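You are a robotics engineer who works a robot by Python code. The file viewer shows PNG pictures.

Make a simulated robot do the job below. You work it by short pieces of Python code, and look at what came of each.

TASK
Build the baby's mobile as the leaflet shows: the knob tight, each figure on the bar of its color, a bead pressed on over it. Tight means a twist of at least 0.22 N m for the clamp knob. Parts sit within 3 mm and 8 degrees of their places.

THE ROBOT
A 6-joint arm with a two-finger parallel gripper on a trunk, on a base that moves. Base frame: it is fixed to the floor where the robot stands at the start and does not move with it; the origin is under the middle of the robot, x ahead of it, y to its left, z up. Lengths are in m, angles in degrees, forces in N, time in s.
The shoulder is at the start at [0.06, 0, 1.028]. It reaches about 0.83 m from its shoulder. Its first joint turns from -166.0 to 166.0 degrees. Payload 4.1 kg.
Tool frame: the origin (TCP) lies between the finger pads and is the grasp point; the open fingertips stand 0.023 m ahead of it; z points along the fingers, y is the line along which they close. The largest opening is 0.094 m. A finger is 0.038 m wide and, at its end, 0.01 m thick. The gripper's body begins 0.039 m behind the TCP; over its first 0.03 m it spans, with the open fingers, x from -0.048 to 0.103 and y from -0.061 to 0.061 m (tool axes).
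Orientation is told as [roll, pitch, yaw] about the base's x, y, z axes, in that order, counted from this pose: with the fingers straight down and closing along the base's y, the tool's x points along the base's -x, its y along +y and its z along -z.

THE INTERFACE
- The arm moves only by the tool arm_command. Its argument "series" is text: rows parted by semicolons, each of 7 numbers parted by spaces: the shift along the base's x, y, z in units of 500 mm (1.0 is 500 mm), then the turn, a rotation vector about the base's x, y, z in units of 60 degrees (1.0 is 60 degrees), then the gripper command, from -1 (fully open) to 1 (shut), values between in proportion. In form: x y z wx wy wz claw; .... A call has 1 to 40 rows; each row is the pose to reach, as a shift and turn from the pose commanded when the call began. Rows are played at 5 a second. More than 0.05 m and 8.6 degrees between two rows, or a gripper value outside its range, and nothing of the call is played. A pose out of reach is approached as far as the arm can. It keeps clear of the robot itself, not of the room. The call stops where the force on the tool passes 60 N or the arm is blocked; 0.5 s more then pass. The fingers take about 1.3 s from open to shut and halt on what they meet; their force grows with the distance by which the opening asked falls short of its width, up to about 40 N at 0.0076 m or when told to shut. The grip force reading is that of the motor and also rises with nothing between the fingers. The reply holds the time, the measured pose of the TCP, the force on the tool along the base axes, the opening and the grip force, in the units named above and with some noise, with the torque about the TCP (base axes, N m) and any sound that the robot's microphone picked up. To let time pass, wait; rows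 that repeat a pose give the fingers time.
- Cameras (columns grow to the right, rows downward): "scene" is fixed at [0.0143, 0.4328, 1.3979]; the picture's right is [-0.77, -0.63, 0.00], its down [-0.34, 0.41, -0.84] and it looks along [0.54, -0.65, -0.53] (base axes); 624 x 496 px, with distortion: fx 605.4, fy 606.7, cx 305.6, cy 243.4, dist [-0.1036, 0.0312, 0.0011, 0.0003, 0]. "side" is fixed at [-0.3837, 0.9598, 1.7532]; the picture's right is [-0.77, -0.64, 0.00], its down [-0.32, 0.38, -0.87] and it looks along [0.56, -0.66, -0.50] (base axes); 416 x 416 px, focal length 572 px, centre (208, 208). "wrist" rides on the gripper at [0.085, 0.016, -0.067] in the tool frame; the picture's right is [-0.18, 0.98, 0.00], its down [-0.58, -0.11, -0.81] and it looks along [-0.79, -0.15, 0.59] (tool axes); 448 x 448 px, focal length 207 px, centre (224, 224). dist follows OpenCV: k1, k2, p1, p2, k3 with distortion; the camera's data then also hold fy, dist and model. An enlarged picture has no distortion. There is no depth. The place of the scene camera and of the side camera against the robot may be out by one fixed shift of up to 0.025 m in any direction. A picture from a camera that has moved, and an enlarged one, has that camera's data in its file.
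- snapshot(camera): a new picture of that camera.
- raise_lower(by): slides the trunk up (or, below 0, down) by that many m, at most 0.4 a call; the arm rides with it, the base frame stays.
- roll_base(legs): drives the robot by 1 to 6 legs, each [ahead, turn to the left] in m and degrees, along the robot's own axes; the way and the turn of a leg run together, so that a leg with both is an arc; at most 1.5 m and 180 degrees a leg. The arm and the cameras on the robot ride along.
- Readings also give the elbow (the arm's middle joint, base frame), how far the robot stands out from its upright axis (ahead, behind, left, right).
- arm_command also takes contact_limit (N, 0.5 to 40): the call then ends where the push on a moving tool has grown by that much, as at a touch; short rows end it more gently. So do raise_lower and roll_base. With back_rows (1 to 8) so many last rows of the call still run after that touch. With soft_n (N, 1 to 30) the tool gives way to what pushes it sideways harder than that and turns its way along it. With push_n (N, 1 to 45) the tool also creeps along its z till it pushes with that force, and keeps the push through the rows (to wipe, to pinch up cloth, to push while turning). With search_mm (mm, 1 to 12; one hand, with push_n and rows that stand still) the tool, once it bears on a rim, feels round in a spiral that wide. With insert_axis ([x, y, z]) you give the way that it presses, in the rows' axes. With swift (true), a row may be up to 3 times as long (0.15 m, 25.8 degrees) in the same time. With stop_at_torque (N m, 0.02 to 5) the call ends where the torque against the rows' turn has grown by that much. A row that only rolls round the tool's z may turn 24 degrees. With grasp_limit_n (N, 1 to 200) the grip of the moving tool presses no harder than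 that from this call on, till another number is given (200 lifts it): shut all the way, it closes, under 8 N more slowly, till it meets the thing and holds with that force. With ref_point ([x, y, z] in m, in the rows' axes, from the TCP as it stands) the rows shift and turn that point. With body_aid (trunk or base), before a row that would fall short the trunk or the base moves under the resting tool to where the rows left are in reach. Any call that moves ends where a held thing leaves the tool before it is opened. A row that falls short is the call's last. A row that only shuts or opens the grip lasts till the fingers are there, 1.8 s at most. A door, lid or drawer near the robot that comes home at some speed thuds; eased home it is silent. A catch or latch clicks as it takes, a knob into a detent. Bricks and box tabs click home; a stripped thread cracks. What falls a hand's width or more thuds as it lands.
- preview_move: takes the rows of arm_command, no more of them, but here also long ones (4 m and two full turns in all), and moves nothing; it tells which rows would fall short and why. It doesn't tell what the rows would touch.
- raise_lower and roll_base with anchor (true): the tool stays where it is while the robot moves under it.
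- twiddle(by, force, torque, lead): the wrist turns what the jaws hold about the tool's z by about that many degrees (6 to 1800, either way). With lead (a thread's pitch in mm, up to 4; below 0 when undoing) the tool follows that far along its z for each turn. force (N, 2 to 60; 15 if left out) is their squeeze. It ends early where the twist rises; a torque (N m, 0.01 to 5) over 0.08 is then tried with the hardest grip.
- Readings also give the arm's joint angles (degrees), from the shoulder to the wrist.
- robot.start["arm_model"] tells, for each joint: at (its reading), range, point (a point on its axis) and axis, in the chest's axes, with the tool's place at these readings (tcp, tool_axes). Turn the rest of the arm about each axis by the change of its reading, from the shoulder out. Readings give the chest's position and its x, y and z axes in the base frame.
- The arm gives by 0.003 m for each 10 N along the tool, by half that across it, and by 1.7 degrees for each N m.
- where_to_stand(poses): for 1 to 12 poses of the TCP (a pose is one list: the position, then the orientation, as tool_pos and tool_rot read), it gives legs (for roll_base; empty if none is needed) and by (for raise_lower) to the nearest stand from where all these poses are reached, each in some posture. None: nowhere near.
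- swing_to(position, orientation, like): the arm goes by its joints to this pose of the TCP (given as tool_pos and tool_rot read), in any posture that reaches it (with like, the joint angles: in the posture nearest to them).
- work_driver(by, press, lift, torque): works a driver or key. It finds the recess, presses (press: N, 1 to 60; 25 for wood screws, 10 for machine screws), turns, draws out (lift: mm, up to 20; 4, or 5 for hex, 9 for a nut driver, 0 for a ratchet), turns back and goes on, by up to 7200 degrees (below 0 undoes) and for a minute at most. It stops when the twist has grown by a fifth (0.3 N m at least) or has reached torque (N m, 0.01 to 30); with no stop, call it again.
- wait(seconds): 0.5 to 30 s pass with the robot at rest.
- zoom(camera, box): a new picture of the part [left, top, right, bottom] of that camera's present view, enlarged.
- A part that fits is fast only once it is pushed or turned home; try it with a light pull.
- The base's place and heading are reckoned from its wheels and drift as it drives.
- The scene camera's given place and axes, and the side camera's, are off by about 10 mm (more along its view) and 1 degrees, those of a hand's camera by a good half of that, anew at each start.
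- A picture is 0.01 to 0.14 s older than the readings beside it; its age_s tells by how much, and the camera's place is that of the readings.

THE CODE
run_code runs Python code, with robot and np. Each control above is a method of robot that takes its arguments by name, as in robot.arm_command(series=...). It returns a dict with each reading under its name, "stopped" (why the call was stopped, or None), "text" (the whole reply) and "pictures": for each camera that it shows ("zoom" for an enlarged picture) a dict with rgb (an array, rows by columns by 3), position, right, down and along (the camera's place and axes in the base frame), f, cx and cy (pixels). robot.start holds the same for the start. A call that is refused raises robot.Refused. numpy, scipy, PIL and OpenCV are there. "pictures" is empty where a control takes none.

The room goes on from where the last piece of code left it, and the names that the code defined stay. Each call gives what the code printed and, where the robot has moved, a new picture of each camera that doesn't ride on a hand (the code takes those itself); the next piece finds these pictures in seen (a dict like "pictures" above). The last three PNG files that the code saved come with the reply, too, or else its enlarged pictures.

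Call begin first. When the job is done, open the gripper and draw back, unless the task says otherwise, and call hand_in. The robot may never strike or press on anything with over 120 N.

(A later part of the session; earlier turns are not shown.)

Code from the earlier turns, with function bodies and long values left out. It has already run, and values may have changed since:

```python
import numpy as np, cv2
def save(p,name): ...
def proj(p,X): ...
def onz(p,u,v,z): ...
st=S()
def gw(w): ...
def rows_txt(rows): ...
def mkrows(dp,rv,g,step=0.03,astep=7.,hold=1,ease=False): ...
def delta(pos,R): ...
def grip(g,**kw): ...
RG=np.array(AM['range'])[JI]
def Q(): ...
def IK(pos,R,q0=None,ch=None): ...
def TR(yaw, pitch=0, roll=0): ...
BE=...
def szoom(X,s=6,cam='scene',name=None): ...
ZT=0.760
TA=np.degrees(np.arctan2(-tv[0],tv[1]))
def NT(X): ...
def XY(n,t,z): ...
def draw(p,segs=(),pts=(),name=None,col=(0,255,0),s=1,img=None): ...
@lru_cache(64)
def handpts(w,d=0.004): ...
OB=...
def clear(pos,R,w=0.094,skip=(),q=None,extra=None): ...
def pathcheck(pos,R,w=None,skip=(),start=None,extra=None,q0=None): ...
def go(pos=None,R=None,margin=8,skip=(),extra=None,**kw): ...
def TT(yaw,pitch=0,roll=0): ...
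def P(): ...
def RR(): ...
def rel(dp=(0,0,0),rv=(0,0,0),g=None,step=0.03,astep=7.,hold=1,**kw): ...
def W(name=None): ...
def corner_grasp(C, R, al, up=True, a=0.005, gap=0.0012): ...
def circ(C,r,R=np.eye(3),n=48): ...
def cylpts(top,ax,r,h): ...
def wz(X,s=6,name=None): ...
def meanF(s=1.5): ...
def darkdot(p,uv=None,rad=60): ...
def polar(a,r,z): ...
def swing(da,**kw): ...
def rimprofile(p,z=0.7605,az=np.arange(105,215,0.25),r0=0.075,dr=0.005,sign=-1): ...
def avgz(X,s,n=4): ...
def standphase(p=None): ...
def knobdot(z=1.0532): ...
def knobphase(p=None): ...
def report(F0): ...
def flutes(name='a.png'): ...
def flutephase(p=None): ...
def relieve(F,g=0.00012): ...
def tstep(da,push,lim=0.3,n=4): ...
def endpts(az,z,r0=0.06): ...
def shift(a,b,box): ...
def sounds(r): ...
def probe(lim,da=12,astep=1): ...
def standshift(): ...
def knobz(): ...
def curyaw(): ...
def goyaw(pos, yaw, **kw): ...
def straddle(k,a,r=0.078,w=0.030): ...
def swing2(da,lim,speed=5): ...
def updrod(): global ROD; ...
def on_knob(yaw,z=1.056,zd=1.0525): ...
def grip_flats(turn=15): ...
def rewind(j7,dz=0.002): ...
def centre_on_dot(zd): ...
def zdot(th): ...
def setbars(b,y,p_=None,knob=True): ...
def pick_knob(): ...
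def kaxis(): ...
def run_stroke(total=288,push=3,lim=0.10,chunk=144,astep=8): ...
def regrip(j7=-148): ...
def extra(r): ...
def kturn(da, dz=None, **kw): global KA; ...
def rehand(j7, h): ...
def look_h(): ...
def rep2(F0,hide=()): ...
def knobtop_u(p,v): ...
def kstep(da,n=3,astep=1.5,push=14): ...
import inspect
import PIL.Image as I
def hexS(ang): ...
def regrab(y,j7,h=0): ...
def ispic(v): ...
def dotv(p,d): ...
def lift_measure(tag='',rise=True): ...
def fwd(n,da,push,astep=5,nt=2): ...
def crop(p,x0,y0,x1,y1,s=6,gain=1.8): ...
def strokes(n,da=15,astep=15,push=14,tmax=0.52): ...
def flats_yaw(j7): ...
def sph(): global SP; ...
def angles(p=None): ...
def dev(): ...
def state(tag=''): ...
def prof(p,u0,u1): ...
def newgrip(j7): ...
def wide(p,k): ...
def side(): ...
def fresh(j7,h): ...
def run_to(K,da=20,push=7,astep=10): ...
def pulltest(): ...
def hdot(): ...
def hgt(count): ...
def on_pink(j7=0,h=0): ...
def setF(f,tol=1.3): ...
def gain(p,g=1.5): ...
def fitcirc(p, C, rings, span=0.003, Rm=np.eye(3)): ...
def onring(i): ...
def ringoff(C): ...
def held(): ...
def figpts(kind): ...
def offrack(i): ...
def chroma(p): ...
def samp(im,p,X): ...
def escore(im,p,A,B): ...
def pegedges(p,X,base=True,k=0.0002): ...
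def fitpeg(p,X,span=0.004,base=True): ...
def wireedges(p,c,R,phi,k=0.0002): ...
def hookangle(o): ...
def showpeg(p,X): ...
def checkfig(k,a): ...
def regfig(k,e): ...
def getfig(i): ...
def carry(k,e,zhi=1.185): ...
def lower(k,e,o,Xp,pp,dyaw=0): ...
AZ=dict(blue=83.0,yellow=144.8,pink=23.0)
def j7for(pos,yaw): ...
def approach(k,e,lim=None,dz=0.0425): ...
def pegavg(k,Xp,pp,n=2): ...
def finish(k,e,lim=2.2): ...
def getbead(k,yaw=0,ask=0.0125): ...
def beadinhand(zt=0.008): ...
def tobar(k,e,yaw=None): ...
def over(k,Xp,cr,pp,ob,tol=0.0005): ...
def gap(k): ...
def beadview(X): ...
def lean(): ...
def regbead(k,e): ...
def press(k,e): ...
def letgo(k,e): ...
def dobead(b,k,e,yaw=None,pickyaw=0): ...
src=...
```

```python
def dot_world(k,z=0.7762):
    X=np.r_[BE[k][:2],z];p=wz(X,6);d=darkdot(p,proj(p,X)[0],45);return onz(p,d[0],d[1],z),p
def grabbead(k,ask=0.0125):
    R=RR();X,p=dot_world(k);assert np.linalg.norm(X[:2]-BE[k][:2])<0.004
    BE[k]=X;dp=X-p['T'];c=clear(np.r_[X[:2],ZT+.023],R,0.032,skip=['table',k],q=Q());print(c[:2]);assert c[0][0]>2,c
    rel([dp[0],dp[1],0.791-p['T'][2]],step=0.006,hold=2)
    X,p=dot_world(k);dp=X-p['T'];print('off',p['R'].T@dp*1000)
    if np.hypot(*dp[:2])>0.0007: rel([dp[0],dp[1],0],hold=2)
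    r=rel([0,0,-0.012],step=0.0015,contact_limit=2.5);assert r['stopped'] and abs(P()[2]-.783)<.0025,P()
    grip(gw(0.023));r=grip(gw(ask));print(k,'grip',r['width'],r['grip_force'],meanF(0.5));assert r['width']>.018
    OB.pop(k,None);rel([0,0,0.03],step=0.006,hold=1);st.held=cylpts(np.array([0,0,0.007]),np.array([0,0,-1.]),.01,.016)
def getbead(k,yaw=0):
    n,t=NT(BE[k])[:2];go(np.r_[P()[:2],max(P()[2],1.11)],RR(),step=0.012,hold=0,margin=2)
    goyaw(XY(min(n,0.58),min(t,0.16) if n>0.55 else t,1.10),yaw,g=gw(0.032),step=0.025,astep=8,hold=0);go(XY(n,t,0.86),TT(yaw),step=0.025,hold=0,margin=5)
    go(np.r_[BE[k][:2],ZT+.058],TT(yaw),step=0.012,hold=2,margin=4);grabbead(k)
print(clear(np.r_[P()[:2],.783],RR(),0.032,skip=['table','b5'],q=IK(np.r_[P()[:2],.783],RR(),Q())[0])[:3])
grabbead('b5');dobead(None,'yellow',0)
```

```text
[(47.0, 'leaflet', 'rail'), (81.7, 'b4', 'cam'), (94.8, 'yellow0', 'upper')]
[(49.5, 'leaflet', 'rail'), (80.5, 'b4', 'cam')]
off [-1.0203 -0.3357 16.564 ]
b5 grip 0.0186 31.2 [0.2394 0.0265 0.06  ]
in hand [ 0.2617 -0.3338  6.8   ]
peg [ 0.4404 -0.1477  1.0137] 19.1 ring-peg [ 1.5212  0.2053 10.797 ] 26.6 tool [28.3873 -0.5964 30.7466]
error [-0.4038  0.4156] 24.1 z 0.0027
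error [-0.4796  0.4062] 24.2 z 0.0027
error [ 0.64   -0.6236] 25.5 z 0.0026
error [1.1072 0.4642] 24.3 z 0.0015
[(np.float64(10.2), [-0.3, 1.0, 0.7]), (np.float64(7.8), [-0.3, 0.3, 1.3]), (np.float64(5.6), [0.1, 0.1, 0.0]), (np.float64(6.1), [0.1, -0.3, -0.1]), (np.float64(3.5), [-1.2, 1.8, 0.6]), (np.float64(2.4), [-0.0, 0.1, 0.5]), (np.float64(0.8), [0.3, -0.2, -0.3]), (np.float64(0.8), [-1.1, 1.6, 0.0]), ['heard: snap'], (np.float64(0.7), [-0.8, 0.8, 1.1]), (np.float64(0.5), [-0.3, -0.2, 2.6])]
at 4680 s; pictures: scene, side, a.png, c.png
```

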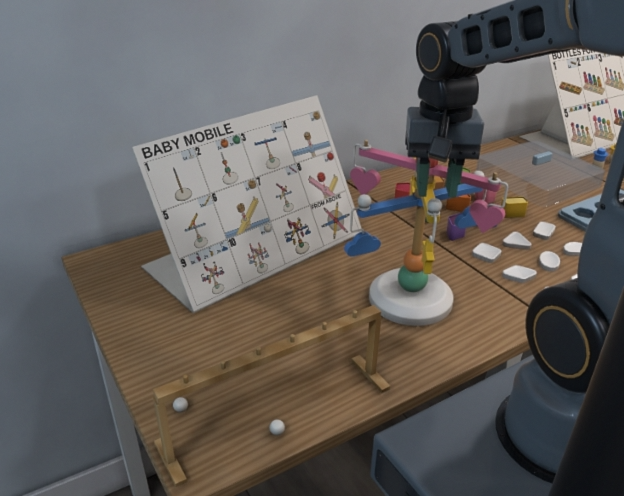

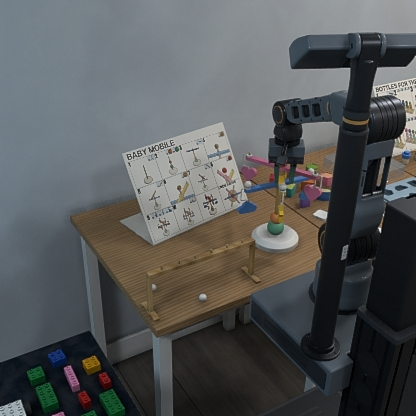

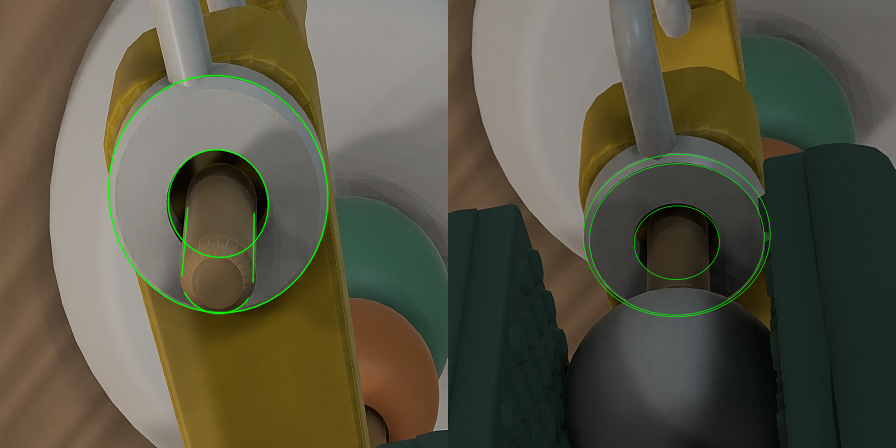

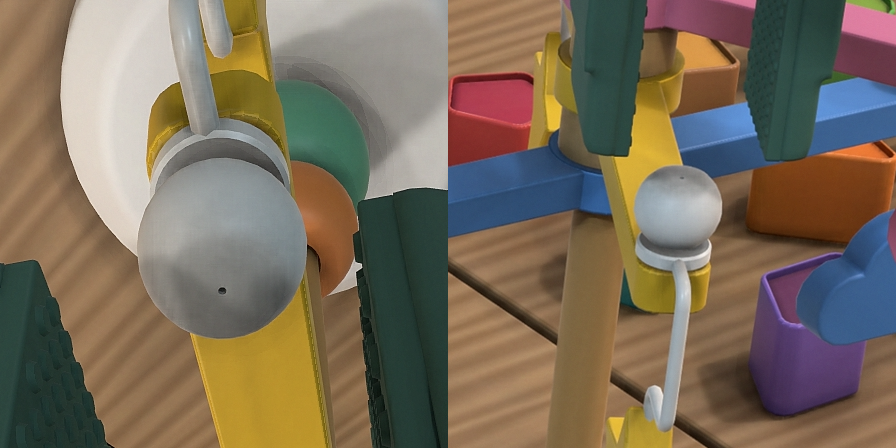

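```python
for yaw in (90,135,180,-90,60):
    R=TT(yaw);G=np.r_[BE['b4'][:2],.783];q,e=IK(G,R,np.r_[-38,40,100,0,40,j7for(G,yaw)])
    print('b4',yaw,round(e,1),q.round(0),clear(G,R,0.032,skip=['table','b4'],q=q)[:2],clear(G+[0,0,.06],R,0.032,skip=['table','b4'],q=q)[:1])
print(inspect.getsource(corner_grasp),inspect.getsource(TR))
B=np.r_[BE['b3'][:2],.768]
for yaw in (0,20,-20,45,90):
  for pit in (-30,-20,20,30):
    for rol in (0,):
        R=TT(yaw,pit,rol)
        if NT(R[:,2])[0]<0.1: continue
        for x in (-.012,0,.012):
            G=B-R@[x,0,0.015];H,lab=handpts(0.03);zmin=((H@R.T+G)[:,2]).min();q,e=IK(G,R,np.r_[-38,20,130,0,30,j7for(G,yaw)])
            print('b3',yaw,pit,x,'zmin',round(zmin-.76,4),round(e,1),q.round(0),clear(G,R,0.03,skip=['table','b3'],q=q)[:1])
```

```text
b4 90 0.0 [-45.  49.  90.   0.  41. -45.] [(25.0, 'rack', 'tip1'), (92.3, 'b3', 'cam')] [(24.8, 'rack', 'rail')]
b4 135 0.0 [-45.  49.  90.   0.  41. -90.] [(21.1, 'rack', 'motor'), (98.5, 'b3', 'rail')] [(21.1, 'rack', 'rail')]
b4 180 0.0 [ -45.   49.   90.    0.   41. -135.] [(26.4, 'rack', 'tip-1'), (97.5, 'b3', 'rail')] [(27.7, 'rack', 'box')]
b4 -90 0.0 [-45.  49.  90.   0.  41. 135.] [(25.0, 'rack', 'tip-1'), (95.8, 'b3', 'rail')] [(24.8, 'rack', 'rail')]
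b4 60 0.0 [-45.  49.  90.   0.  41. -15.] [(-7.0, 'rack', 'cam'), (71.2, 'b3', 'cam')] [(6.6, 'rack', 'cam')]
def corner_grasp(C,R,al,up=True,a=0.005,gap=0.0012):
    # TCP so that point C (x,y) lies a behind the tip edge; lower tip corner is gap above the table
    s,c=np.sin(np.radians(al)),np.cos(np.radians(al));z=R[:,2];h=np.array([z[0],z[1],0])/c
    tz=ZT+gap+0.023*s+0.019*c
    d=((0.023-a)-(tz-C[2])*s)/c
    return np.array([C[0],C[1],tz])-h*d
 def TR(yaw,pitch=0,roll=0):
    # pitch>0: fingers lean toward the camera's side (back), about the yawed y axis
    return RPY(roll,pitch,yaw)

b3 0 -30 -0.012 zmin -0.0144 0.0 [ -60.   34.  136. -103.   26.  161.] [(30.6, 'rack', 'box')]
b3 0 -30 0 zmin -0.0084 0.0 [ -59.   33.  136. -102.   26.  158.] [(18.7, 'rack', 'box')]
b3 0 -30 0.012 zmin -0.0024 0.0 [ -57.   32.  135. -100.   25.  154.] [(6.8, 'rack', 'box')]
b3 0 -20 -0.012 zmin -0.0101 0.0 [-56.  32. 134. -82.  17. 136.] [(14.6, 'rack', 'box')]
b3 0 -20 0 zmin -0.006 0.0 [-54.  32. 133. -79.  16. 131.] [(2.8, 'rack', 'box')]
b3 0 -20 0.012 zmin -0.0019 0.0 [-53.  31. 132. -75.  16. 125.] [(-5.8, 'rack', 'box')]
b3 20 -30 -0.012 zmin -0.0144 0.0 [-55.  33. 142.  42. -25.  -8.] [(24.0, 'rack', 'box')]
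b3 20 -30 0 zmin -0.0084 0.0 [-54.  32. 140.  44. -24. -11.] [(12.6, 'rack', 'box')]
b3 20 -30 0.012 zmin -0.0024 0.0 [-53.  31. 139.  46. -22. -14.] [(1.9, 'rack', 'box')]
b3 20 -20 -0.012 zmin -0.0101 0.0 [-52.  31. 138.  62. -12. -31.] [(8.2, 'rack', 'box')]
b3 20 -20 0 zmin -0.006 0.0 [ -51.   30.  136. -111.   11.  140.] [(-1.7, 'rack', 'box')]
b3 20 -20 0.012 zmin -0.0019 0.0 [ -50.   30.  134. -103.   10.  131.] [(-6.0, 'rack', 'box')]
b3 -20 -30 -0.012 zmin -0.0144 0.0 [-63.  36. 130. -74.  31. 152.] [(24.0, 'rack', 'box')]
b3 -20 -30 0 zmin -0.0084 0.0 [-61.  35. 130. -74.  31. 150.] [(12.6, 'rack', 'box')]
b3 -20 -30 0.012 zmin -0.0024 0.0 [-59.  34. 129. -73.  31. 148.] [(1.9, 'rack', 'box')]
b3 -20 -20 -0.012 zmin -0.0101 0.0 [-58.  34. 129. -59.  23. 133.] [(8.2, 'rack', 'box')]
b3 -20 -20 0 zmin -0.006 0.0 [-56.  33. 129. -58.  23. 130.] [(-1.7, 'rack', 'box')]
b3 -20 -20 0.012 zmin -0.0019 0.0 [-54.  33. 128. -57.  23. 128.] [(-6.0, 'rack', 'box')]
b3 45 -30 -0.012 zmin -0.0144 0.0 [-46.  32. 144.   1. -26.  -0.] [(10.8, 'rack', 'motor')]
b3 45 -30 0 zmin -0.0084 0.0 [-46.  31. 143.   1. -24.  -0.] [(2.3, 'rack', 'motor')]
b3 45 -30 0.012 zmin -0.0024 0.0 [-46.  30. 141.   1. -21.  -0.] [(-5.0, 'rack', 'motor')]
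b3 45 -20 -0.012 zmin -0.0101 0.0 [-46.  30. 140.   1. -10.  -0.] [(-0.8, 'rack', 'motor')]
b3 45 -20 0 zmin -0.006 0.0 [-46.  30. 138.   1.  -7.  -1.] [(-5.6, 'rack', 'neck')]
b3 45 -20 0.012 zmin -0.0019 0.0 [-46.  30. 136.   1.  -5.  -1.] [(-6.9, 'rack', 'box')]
at 4680 s; pictures: none, as the robot has not moved
```

```python
print([ (n,round(float(OB['table'](np.array([[n,0.145,0.75]]))[0]),3)) for n in (0.26,0.28,0.30,0.32)])
dobead('b4','pink',0,pickyaw=90)
```

```text
[(0.26, 0.084), (0.28, 0.064), (0.3, 0.044), (0.32, 0.024)]
[(24.1, 'rack', 'tip1'), (91.4, 'b3', 'cam')]
off [ 0.3187  1.098  13.9208]
b4 grip 0.0194 39.7 [-0.3455 -0.1695  0.07  ]
in hand [ 0.1851 -0.1658  6.8   ]
peg [ 0.6283 -0.1618  1.0422] 21.1 ring-peg [-0.0134  0.8245 10.8026] 31.0 tool [28.8535 -1.369  26.5327]
error [-0.0793  0.1465] 23.2 z 0.0042
[(np.float64(7.4), [-0.0, -0.1, 1.2]), (np.float64(6.5), [0.2, -0.4, 0.3]), (np.float64(4.4), [-0.4, -0.1, -0.1]), (np.float64(3.2), [-0.1, -0.1, 0.3]), (np.float64(2.8), [0.2, -0.1, -0.2]), (np.float64(-0.2), [-0.1, 0.0, -0.3]), (np.float64(0.7), [-0.2, -0.0, 0.2]), (np.float64(0.7), [0.1, 0.3, -0.1]), ['heard: snap'], (np.float64(1.0), [0.0, -0.8, 2.6])]
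at 4732 s; pictures: scene, side, a.png, c.png
```

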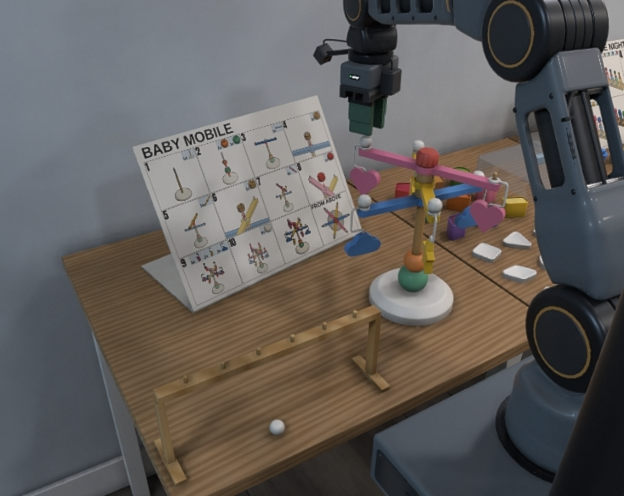

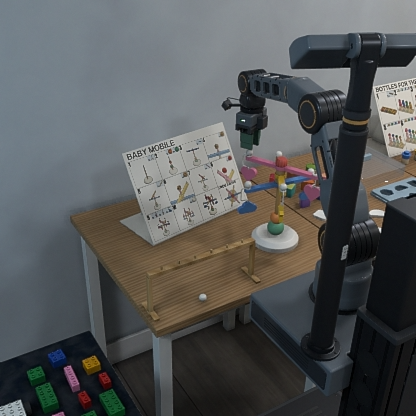

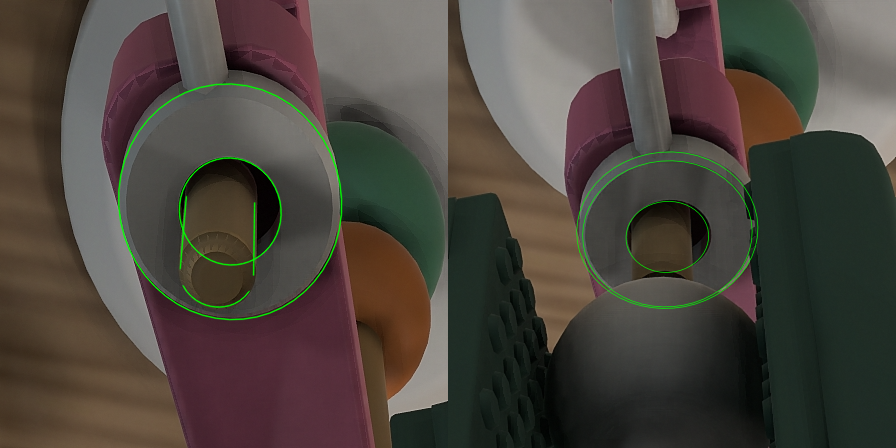

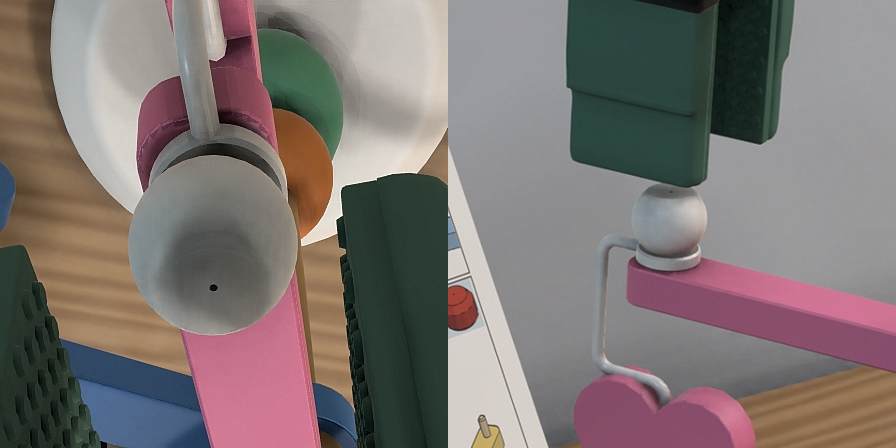

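```python
import inspect
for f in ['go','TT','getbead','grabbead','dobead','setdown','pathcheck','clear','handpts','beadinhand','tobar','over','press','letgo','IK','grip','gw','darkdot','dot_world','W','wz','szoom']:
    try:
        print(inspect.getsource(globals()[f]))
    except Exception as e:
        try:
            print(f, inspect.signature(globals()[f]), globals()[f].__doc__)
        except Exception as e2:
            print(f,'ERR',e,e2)
print(BE); print(P(), RR())
print(list(OB.keys()) if isinstance(OB,dict) else type(OB))
```

```text
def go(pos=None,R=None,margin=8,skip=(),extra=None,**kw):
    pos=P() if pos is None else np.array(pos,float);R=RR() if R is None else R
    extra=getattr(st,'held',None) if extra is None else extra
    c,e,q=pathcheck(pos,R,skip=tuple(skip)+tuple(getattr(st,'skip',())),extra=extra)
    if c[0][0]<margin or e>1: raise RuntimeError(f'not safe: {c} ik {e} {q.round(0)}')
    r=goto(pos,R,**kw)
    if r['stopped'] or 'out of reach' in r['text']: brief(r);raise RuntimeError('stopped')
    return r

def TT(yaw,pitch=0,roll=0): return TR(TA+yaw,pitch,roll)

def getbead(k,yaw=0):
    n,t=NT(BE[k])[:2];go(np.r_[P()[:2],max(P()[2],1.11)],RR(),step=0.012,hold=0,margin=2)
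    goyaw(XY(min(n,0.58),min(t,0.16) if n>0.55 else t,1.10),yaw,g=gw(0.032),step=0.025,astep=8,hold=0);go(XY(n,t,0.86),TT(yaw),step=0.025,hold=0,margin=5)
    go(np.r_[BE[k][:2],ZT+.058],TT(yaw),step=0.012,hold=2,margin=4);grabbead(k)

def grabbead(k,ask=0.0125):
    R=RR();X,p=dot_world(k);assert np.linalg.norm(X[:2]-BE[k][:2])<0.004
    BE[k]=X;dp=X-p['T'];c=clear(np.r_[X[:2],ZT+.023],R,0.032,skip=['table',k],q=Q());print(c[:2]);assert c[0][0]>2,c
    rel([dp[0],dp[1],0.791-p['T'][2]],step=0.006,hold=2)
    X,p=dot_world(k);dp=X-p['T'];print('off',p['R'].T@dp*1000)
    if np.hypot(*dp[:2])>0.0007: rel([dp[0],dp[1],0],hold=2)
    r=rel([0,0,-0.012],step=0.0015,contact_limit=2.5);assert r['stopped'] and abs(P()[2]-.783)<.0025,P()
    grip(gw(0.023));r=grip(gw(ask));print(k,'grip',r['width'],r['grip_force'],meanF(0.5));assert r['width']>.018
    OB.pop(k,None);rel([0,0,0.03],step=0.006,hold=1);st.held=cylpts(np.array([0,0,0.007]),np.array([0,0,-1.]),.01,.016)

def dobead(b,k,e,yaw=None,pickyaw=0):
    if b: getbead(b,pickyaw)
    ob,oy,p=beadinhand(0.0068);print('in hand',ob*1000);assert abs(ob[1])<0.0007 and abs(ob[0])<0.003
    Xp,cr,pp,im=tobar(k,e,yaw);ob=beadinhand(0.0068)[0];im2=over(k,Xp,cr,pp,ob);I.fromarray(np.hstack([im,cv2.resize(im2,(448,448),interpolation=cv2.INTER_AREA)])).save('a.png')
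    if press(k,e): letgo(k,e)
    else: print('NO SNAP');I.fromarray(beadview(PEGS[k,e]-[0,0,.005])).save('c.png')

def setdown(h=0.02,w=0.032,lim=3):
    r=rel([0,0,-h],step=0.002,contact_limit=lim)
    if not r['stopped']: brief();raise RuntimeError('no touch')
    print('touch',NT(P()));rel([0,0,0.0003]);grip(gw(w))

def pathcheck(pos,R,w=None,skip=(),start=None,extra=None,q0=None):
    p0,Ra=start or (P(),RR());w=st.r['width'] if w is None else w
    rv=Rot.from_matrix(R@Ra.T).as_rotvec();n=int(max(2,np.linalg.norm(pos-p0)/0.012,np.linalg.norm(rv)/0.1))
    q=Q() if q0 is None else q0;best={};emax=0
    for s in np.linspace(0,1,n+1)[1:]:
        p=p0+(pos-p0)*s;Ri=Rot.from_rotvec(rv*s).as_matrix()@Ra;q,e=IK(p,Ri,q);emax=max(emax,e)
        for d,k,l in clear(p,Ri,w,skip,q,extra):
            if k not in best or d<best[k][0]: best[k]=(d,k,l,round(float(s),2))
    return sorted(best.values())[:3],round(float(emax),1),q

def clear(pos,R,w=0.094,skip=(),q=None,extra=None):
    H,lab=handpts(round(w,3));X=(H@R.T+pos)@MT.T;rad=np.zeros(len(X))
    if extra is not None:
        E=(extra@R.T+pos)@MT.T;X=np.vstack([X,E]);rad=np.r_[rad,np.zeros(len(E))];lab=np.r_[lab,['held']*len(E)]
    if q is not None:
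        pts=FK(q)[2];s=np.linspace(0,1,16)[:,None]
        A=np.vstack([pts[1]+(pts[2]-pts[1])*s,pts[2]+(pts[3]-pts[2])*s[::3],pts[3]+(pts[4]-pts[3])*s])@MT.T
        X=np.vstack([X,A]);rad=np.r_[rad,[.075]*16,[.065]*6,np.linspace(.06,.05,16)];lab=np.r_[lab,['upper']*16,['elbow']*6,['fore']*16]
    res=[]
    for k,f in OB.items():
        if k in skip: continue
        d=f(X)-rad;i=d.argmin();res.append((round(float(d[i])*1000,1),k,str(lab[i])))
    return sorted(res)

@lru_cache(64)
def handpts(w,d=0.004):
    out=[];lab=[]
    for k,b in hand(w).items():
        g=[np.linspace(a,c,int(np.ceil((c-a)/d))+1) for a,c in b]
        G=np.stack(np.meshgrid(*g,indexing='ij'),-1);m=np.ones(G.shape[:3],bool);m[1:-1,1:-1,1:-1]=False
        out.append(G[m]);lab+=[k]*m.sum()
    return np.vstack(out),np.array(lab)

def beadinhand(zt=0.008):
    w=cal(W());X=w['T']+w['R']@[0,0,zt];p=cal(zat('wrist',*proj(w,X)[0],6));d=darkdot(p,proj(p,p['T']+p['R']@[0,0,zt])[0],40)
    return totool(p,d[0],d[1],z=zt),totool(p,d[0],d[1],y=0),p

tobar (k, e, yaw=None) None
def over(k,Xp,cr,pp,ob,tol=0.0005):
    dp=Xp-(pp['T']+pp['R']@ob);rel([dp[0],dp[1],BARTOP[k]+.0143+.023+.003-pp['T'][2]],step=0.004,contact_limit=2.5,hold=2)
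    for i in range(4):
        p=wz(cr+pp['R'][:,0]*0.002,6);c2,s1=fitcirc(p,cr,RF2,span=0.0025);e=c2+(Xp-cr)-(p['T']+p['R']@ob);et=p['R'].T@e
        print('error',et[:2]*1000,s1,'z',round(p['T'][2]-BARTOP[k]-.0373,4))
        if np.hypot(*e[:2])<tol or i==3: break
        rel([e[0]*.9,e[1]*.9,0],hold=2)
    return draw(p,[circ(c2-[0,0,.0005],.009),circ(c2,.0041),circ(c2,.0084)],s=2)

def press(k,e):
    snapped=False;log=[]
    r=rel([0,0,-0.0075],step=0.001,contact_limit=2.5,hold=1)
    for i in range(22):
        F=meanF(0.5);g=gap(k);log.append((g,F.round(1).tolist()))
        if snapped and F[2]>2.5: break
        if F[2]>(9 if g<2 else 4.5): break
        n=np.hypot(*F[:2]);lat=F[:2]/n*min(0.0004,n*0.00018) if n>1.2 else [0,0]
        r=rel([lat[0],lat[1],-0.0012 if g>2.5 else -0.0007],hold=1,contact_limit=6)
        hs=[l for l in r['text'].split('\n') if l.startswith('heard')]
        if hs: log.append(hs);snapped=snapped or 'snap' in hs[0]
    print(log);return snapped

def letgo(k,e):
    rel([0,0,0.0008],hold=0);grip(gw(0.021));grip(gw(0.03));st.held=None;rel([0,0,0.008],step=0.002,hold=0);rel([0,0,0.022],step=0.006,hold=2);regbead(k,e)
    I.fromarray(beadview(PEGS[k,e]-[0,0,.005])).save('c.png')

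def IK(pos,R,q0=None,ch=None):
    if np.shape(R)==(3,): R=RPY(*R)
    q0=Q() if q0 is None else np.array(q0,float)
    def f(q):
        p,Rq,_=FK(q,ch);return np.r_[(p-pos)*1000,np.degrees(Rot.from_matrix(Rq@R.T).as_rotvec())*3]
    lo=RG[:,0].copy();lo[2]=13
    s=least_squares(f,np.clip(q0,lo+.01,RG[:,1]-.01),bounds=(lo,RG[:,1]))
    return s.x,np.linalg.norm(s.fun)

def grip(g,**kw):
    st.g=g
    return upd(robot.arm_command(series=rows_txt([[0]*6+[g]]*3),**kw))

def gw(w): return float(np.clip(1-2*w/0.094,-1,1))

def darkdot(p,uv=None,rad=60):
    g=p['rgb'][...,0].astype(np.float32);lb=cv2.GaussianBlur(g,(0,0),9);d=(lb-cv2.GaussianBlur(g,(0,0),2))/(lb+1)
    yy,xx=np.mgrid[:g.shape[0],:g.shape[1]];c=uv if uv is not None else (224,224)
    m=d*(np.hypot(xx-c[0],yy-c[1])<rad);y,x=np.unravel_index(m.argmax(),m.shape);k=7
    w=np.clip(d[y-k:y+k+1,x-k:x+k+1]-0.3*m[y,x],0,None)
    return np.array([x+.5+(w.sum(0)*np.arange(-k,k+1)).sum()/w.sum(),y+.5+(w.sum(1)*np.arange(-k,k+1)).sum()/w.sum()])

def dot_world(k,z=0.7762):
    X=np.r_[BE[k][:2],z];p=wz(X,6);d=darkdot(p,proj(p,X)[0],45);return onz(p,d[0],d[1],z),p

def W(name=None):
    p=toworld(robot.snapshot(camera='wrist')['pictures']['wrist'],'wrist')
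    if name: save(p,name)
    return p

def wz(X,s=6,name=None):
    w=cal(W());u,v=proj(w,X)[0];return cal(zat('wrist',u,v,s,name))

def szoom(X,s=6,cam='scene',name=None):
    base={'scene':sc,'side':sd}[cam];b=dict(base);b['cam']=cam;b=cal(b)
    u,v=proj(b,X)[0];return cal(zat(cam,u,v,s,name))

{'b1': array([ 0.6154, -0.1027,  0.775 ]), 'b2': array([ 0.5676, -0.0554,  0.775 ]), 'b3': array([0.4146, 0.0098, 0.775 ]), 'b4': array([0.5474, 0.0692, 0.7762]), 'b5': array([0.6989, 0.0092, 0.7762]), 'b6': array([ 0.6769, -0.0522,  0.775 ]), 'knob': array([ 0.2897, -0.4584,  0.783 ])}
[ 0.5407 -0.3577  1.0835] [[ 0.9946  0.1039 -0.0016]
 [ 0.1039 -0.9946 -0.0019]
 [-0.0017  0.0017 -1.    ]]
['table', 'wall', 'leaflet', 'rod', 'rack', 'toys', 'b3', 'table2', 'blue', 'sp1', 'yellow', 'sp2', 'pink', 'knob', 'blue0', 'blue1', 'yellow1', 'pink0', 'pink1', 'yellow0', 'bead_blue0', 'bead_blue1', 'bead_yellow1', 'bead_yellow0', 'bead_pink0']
at 4732 s; pictures: none, as the robot has not moved
```

```python
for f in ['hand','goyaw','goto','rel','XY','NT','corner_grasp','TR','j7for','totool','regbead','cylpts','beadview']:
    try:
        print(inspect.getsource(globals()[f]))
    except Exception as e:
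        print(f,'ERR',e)
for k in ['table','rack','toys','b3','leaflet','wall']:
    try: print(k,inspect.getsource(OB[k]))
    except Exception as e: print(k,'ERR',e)
print(NT(BE['b3']),TA,ZT)
p=szoom(np.r_[BE['b3'][:2],0.80],3);save(p,'a.png')
p=szoom(np.r_[BE['b3'][:2],0.80],4,cam='side');save(p,'b.png')
```

```text
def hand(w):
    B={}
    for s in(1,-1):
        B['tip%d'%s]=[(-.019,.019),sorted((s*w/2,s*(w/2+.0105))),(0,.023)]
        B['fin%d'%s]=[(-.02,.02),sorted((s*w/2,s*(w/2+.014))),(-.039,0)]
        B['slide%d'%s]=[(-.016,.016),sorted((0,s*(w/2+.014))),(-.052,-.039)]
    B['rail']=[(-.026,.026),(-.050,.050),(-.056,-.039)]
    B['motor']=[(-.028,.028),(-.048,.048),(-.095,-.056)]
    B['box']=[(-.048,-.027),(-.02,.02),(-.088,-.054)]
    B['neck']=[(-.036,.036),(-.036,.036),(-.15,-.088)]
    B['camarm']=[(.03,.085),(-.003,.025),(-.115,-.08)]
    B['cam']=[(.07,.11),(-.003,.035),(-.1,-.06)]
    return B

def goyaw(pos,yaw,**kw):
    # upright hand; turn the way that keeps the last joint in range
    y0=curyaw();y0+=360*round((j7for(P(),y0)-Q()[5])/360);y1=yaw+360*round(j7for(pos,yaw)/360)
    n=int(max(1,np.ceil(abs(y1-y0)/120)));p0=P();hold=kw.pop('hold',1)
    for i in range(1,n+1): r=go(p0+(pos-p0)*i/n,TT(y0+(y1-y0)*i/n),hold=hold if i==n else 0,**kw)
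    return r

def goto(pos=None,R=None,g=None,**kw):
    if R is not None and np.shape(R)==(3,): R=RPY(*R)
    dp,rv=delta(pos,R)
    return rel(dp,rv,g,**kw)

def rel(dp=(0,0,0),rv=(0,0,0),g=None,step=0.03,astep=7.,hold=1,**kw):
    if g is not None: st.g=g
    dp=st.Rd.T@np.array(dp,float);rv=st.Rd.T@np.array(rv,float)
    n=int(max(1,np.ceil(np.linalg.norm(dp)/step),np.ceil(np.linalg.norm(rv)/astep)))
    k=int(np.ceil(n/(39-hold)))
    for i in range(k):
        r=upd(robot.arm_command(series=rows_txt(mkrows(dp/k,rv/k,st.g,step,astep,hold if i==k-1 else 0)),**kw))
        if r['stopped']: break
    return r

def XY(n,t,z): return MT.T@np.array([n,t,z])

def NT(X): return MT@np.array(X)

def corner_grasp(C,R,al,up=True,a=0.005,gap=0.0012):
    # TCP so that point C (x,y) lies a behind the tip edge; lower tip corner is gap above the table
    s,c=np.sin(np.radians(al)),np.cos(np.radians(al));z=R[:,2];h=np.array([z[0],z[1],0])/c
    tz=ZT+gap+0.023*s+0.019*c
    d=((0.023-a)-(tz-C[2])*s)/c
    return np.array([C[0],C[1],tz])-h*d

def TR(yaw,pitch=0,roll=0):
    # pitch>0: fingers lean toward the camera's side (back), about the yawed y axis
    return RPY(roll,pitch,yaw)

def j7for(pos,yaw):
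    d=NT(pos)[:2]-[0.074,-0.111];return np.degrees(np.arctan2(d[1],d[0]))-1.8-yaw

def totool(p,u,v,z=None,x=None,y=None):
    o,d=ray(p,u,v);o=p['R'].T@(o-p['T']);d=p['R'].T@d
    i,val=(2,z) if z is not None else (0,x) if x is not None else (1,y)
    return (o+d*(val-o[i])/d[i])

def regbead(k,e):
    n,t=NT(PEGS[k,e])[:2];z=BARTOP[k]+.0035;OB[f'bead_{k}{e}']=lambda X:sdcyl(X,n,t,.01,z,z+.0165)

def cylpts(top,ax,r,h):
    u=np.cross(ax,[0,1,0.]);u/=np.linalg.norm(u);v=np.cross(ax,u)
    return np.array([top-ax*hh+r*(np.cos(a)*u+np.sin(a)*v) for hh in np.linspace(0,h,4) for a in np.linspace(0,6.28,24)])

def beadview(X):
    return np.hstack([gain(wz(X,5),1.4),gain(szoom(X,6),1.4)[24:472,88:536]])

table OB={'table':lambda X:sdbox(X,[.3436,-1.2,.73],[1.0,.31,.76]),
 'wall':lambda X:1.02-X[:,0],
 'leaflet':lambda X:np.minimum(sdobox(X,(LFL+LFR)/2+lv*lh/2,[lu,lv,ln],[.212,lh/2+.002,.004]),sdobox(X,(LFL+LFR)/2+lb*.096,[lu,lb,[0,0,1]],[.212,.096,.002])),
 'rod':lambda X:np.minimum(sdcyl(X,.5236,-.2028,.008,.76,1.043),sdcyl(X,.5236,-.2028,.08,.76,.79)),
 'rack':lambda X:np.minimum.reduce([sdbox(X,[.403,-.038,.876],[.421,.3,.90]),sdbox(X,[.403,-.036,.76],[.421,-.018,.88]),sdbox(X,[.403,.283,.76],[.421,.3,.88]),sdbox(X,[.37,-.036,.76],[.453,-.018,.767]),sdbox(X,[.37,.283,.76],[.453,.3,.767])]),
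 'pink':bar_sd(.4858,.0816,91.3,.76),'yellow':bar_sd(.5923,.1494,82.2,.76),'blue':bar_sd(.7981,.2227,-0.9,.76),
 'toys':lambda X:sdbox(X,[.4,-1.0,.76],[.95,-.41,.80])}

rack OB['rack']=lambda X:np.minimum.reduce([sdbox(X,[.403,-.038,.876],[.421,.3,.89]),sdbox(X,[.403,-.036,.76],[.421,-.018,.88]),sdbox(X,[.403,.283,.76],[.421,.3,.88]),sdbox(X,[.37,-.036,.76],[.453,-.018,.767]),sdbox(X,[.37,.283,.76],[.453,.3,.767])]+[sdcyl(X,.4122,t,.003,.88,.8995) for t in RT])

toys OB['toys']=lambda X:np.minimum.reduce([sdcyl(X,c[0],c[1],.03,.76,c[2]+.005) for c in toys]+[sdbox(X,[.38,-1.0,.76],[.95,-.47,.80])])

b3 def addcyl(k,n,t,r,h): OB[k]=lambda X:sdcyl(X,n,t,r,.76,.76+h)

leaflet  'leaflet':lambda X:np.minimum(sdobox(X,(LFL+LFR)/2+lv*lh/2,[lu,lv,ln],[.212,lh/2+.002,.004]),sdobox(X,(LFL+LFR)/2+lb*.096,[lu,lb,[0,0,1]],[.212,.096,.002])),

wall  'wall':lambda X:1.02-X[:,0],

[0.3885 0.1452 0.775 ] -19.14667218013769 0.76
at 4732 s; pictures: a.png, b.png
```

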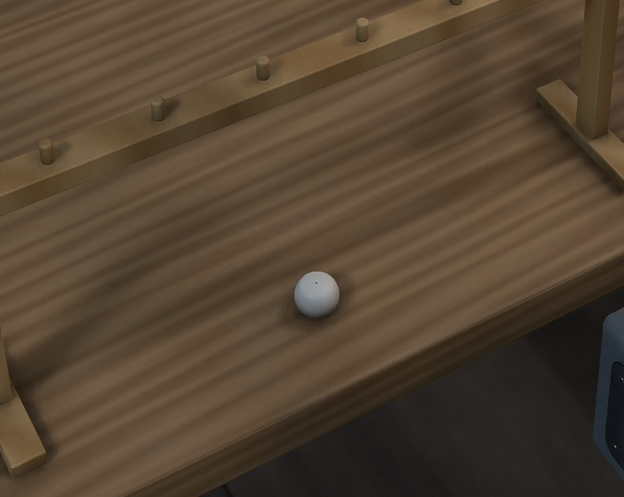

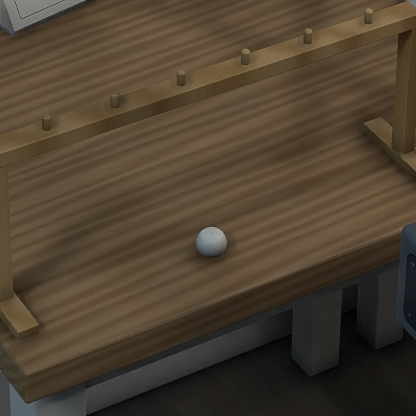

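```python
Rg=TT(0,-35);C=np.r_[BE['b3'][:2],0.767]
G=corner_grasp(C,Rg,35,a=0.006,gap=0.0015);print('G',NT(G),'bead in tool',Rg.T@(C-G)*1000)
A=G-Rg[:,2]*0.06
print('A',NT(A))
q0=Q();print(q0)
way=[(np.r_[P()[:2],1.11],RR())]
q,_=IK(XY(.45,.145,1.10),TT(0),[0,20,100,0,60,10]);print(q,_)
q,e=IK(G,Rg,[-57,32,135,-100,25,154]);print(q,e,clear(G,Rg,.032,q=q))
for pos,R in [(A,Rg),(XY(.335,.145,.94),Rg),(XY(.36,.145,1.0),TT(0,-20)),(XY(.45,.145,1.1),TT(0))]:
    c,e,q=pathcheck(pos,R,w=.032,start=(G,Rg) if pos is A else last,q0=q);last=(pos,R);print(NT(pos),c,e,q.round(0))
r=robot.snapshot(camera='scene');I.fromarray(r['pictures']['scene']['rgb']).save('a.png')
r=robot.snapshot(camera='side');I.fromarray(r['pictures']['side']['rgb']).save('b.png')
```

```text
G [0.3853 0.1452 0.7903] bead in tool [10.7758  0.     20.8452]
A [0.3509 0.1452 0.8394]
[  5.3  23.7  77.1  -0.1  79.3 149.2]
[-39.4803   6.4222  97.4739   0.0057  76.1024  39.1306] 2.1398111676690462e-12
[ -60.203    32.7305  136.6412 -104.9017   30.8787  161.8984] 9.037449356777086e-12 [(0.5, 'table', 'tip1'), (6.0, 'b3', 'tip1'), (15.7, 'rack', 'box'), (190.3, 'yellow0', 'upper'), (210.7, 'bead_yellow0', 'upper'), (214.2, 'yellow', 'upper'), (225.6, 'blue0', 'rail'), (226.3, 'pink1', 'upper'), (241.1, 'pink', 'upper'), (257.3, 'rod', 'rail'), (261.2, 'table2', 'rail'), (269.0, 'blue', 'motor'), (276.0, 'leaflet', 'tip1'), (277.6, 'bead_blue0', 'motor'), (303.4, 'knob', 'upper'), (304.5, 'sp2', 'upper'), (308.4, 'sp1', 'upper'), (339.9, 'blue1', 'upper'), (347.8, 'pink0', 'rail'), (349.9, 'bead_blue1', 'upper'), (389.7, 'bead_pink0', 'upper'), (395.2, 'yellow1', 'upper'), (410.4, 'toys', 'upper'), (420.5, 'bead_yellow1', 'upper'), (605.9, 'wall', 'tip1')]
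[0.3509 0.1452 0.8394] [(6.6, 'b3', 'tip1', 0.2), (10.3, 'table', 'tip1', 0.2), (16.7, 'rack', 'box', 0.2)] 0.0 [-66.  21. 142. -88.  32. 149.]
[0.335 0.145 0.94 ] [(30.1, 'rack', 'tip1', 0.38), (58.7, 'b3', 'tip1', 0.12), (62.2, 'table', 'tip1', 0.12)] 0.0 [-69.   1. 141. -58.  39. 115.]
[0.36  0.145 1.   ] [(59.6, 'rack', 'tip1', 0.2), (154.1, 'b3', 'tip1', 0.2), (162.6, 'table', 'tip1', 0.2)] 0.0 [-58.  -5. 130. -23.  46.  72.]
[0.45  0.145 1.1  ] [(94.0, 'rack', 'tip1', 0.09), (196.2, 'yellow0', 'upper', 1.0), (207.8, 'b3', 'tip1', 0.09)] 0.0 [-39.   6.  97.   0.  76.  39.]
at 4732 s; pictures: a.png, b.png
```

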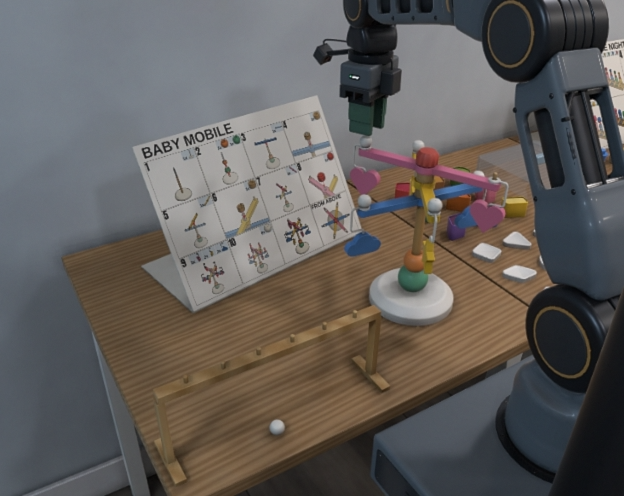

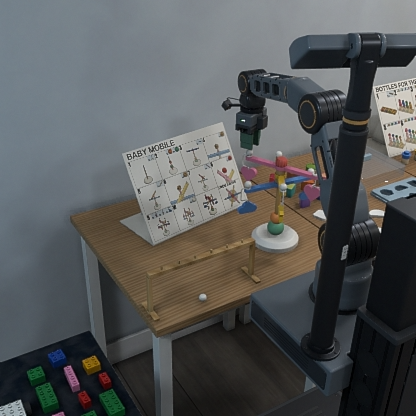

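```python
print(RG)
for yaw in (0,-10,-20,10,20):
    Rg=TT(yaw,-35);C=np.r_[BE['b3'][:2],0.7665]
    G=corner_grasp(C,Rg,55,a=0.0042,gap=0.0005)
    q,e=IK(G,Rg,[-57,32,135,-100,25,154]);print(yaw,NT(G),Rg.T@(C-G)*1000,q.round(0),round(e,1),clear(G,Rg,.032,q=q,skip=['b3'])[:3])
print()
for n,t in [(0.6,0.1),(0.62,0.15),(0.66,0.1),(0.56,0.15)]:
  for yaw in (0,30,60,-30,-60):
    Rg=TT(yaw,-35);C=XY(n,t,.7665);G=corner_grasp(C,Rg,55,a=0.0042,gap=0.0005)
    q,e=IK(G,Rg,[-30,42,105,-30,35,60]);print(n,t,yaw,q.round(0),round(e,1),clear(G,Rg,.032,q=q,skip=['b3'])[:3])
```

```text
[[-164.  164.]
 [ -84.  118.]
 [   2.  147.]
 [-164.  164.]
 [-115.  115.]
 [-172.  172.]]
0 [0.3896 0.1452 0.7902] [14.5375 -0.     18.8   ] [ -59.   33.  136. -105.   31.  161.] 0.0 [(0.5, 'table', 'tip1'), (12.2, 'rack', 'box'), (189.8, 'yellow0', 'upper')]
-10 [0.3896 0.145  0.7902] [14.5375  0.     18.8   ] [-61.  34. 133. -90.  33. 157.] 0.0 [(0.5, 'table', 'tip1'), (9.4, 'rack', 'box'), (190.3, 'yellow0', 'upper')]
-20 [0.3895 0.1448 0.7902] [14.5375 -0.     18.8   ] [-62.  35. 130. -77.  36. 154.] 0.0 [(0.5, 'table', 'tip1'), (6.8, 'rack', 'box'), (190.3, 'yellow0', 'upper')]
10 [0.3896 0.1454 0.7902] [14.5375 -0.     18.8   ] [ -57.   32.  139. -121.   29.  166.] 0.0 [(0.5, 'table', 'tip1'), (9.4, 'rack', 'box'), (188.9, 'yellow0', 'upper')]
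20 [0.3895 0.1456 0.7902] [14.5375 -0.     18.8   ] [ -55.   31.  141. -138.   29.  171.] 0.0 [(0.5, 'table', 'tip1'), (6.8, 'rack', 'box'), (187.4, 'yellow0', 'upper')]

0.6 0.1 0 [ -30.   43.  111. -105.   17.  131.] 0.0 [(0.5, 'table', 'tip1'), (40.7, 'rack', 'fore'), (65.3, 'leaflet', 'tip1')]
0.6 0.1 30 [-23.  42. 113. -22. -10.  16.] 0.0 [(0.5, 'table', 'tip1'), (52.6, 'rack', 'fore'), (62.4, 'leaflet', 'tip-1')]
0.6 0.1 60 [-17.  44. 108. -92. -23.  55.] 0.0 [(0.5, 'table', 'tip1'), (21.6, 'blue0', 'fore'), (43.8, 'blue', 'fore')]
0.6 0.1 -30 [-35.  47. 101. -67.  34. 123.] 0.0 [(0.5, 'table', 'tip1'), (52.6, 'rack', 'fore'), (59.8, 'leaflet', 'tip1')]
0.6 0.1 -60 [-36.  53.  88. -46.  53. 129.] 0.0 [(0.5, 'table', 'tip1'), (64.3, 'leaflet', 'tip1'), (80.4, 'rack', 'fore')]
0.62 0.15 0 [-35.  48. 100. -83.  19. 112.] 0.0 [(0.5, 'table', 'tip1'), (46.1, 'leaflet', 'tip-1'), (58.0, 'rack', 'fore')]
0.62 0.15 30 [-28.  46. 104. -14.  -5.  13.] 0.0 [(0.5, 'table', 'tip1'), (36.8, 'leaflet', 'tip-1'), (69.7, 'rack', 'fore')]
0.62 0.15 60 [ -22.   48.   99. -100.  -21.   68.] 0.0 [(0.5, 'table', 'tip1'), (39.7, 'leaflet', 'tip-1'), (63.7, 'blue0', 'fore')]
0.62 0.15 -30 [-38.  52.  89. -58.  39. 115.] 0.0 [(0.5, 'table', 'tip1'), (38.2, 'leaflet', 'tip1'), (68.0, 'rack', 'fore')]
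0.62 0.15 -60 [-39.  60.  74. -41.  60. 124.] 0.0 [(0.5, 'table', 'tip1'), (38.5, 'leaflet', 'tip1'), (88.9, 'rack', 'fore')]
0.66 0.1 0 [-27.  49.  98. -84.  15. 106.] 0.0 [(0.5, 'table', 'tip1'), (12.4, 'leaflet', 'tip1'), (90.8, 'rack', 'fore')]
0.66 0.1 30 [-21.  48. 100. -70.  -6.  62.] 0.0 [(0.5, 'table', 'tip1'), (9.7, 'leaflet', 'tip-1'), (51.9, 'blue0', 'fore')]
0.66 0.1 60 [ -15.   51.   93. -111.  -26.   73.] 0.0 [(0.5, 'table', 'tip1'), (7.6, 'leaflet', 'tip-1'), (21.1, 'blue0', 'fore')]
0.66 0.1 -30 [-31.  53.  88. -59.  36. 110.] 0.0 [(0.5, 'table', 'tip1'), (7.2, 'leaflet', 'tip1'), (98.4, 'rack', 'fore')]
0.66 0.1 -60 [-32.  61.  72. -43.  57. 119.] 0.0 [(0.5, 'table', 'tip1'), (10.9, 'leaflet', 'tip1'), (112.4, 'yellow0', 'upper')]
0.56 0.15 0 [-39.  42. 112. -97.  21. 131.] 0.0 [(0.5, 'table', 'tip1'), (7.3, 'rack', 'fore'), (102.1, 'leaflet', 'tip-1')]
0.56 0.15 30 [-32.  41. 116.   6. -11.  -4.] 0.0 [(0.5, 'table', 'tip1'), (18.3, 'rack', 'fore'), (92.4, 'leaflet', 'tip-1')]
0.56 0.15 60 [-25.  42. 112. -78. -20.  47.] 0.0 [(0.5, 'table', 'tip1'), (49.7, 'rack', 'fore'), (77.2, 'blue0', 'fore')]
0.56 0.15 -30 [-43.  47. 101. -63.  38. 126.] 0.0 [(0.5, 'table', 'tip1'), (18.3, 'rack', 'fore'), (93.1, 'leaflet', 'tip1')]
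0.56 0.15 -60 [-43.  53.  88. -42.  56. 132.] 0.0 [(0.5, 'table', 'tip1'), (48.3, 'rack', 'cam'), (93.9, 'leaflet', 'tip1')]
at 4732 s; pictures: none, as the robot has not moved
```

```python
go(np.r_[P()[:2],1.115],RR(),step=0.012,hold=0,margin=2)
goyaw(XY(.52,.10,1.115),0,g=gw(0.032),step=0.025,astep=8,hold=0)
go(XY(.36,.145,1.0),TT(0,-20),step=0.02,astep=4,hold=1)
print(Q(),NT(P()))
def prev(pos,R):
    dp,rv=delta(pos,R);dp=st.Rd.T@dp;rv=st.Rd.T@rv
    return robot.preview_move(series=rows_txt(mkrows(dp,rv,st.g,0.02,4,0)))['text']
print(prev(XY(.335,.145,.94),TT(0,-35)))
go(XY(.335,.145,.94),TT(0,-35),step=0.012,astep=3,hold=1)
Rg=TT(0,-35);C=np.r_[BE['b3'][:2],0.7665];G=corner_grasp(C,Rg,55,a=0.0042,gap=0.0005);A=G-Rg[:,2]*0.06
print(prev(A,Rg));print(Q(),NT(P()));W('a.png')
```

```text
[-57.3  -5.2 130.4 -23.3  45.7  72. ] [0.3621 0.1439 1.0003]
every row is in reach
every row is in reach
[-69.5   0.8 141.2 -57.3  39.5 115.4] [0.3344 0.1469 0.941 ]
at 4742 s; pictures: scene, side, a.png
```

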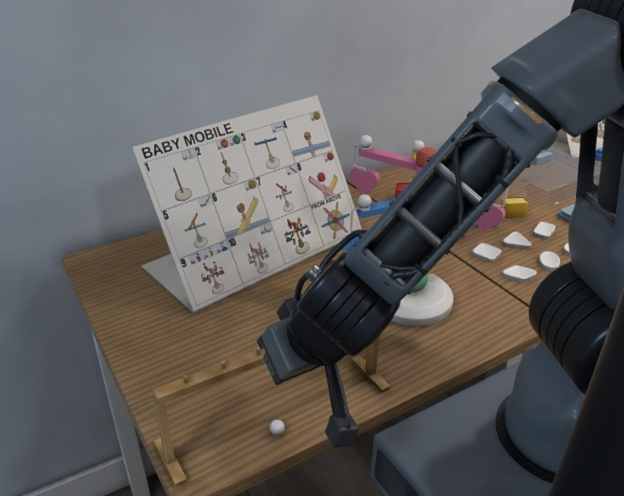

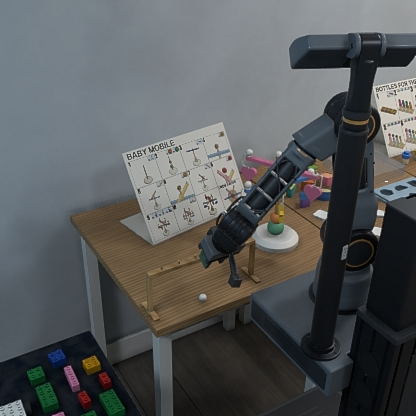

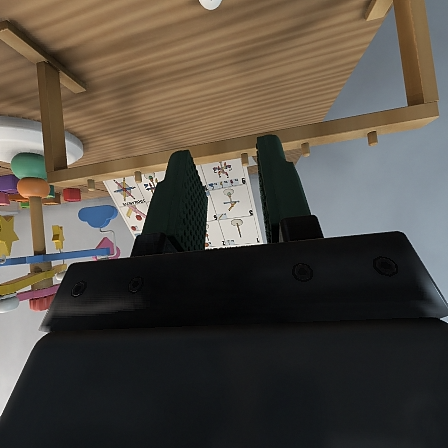

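```python
go(A,Rg,step=0.008,hold=2,contact_limit=6)
print(Q(),NT(P()))
p1=wz(C,6);I.fromarray(draw(p1,[circ(np.r_[C[:2],ZT],.0078),circ(np.r_[C[:2],.7762],.001)],s=2)).save('a.png');W('b.png')
```

```text
[-65.4  21.5 141.2 -88.4  31.3 148.7] [0.3557 0.144  0.8378]
at 4747 s; pictures: scene, side, a.png, b.png
```

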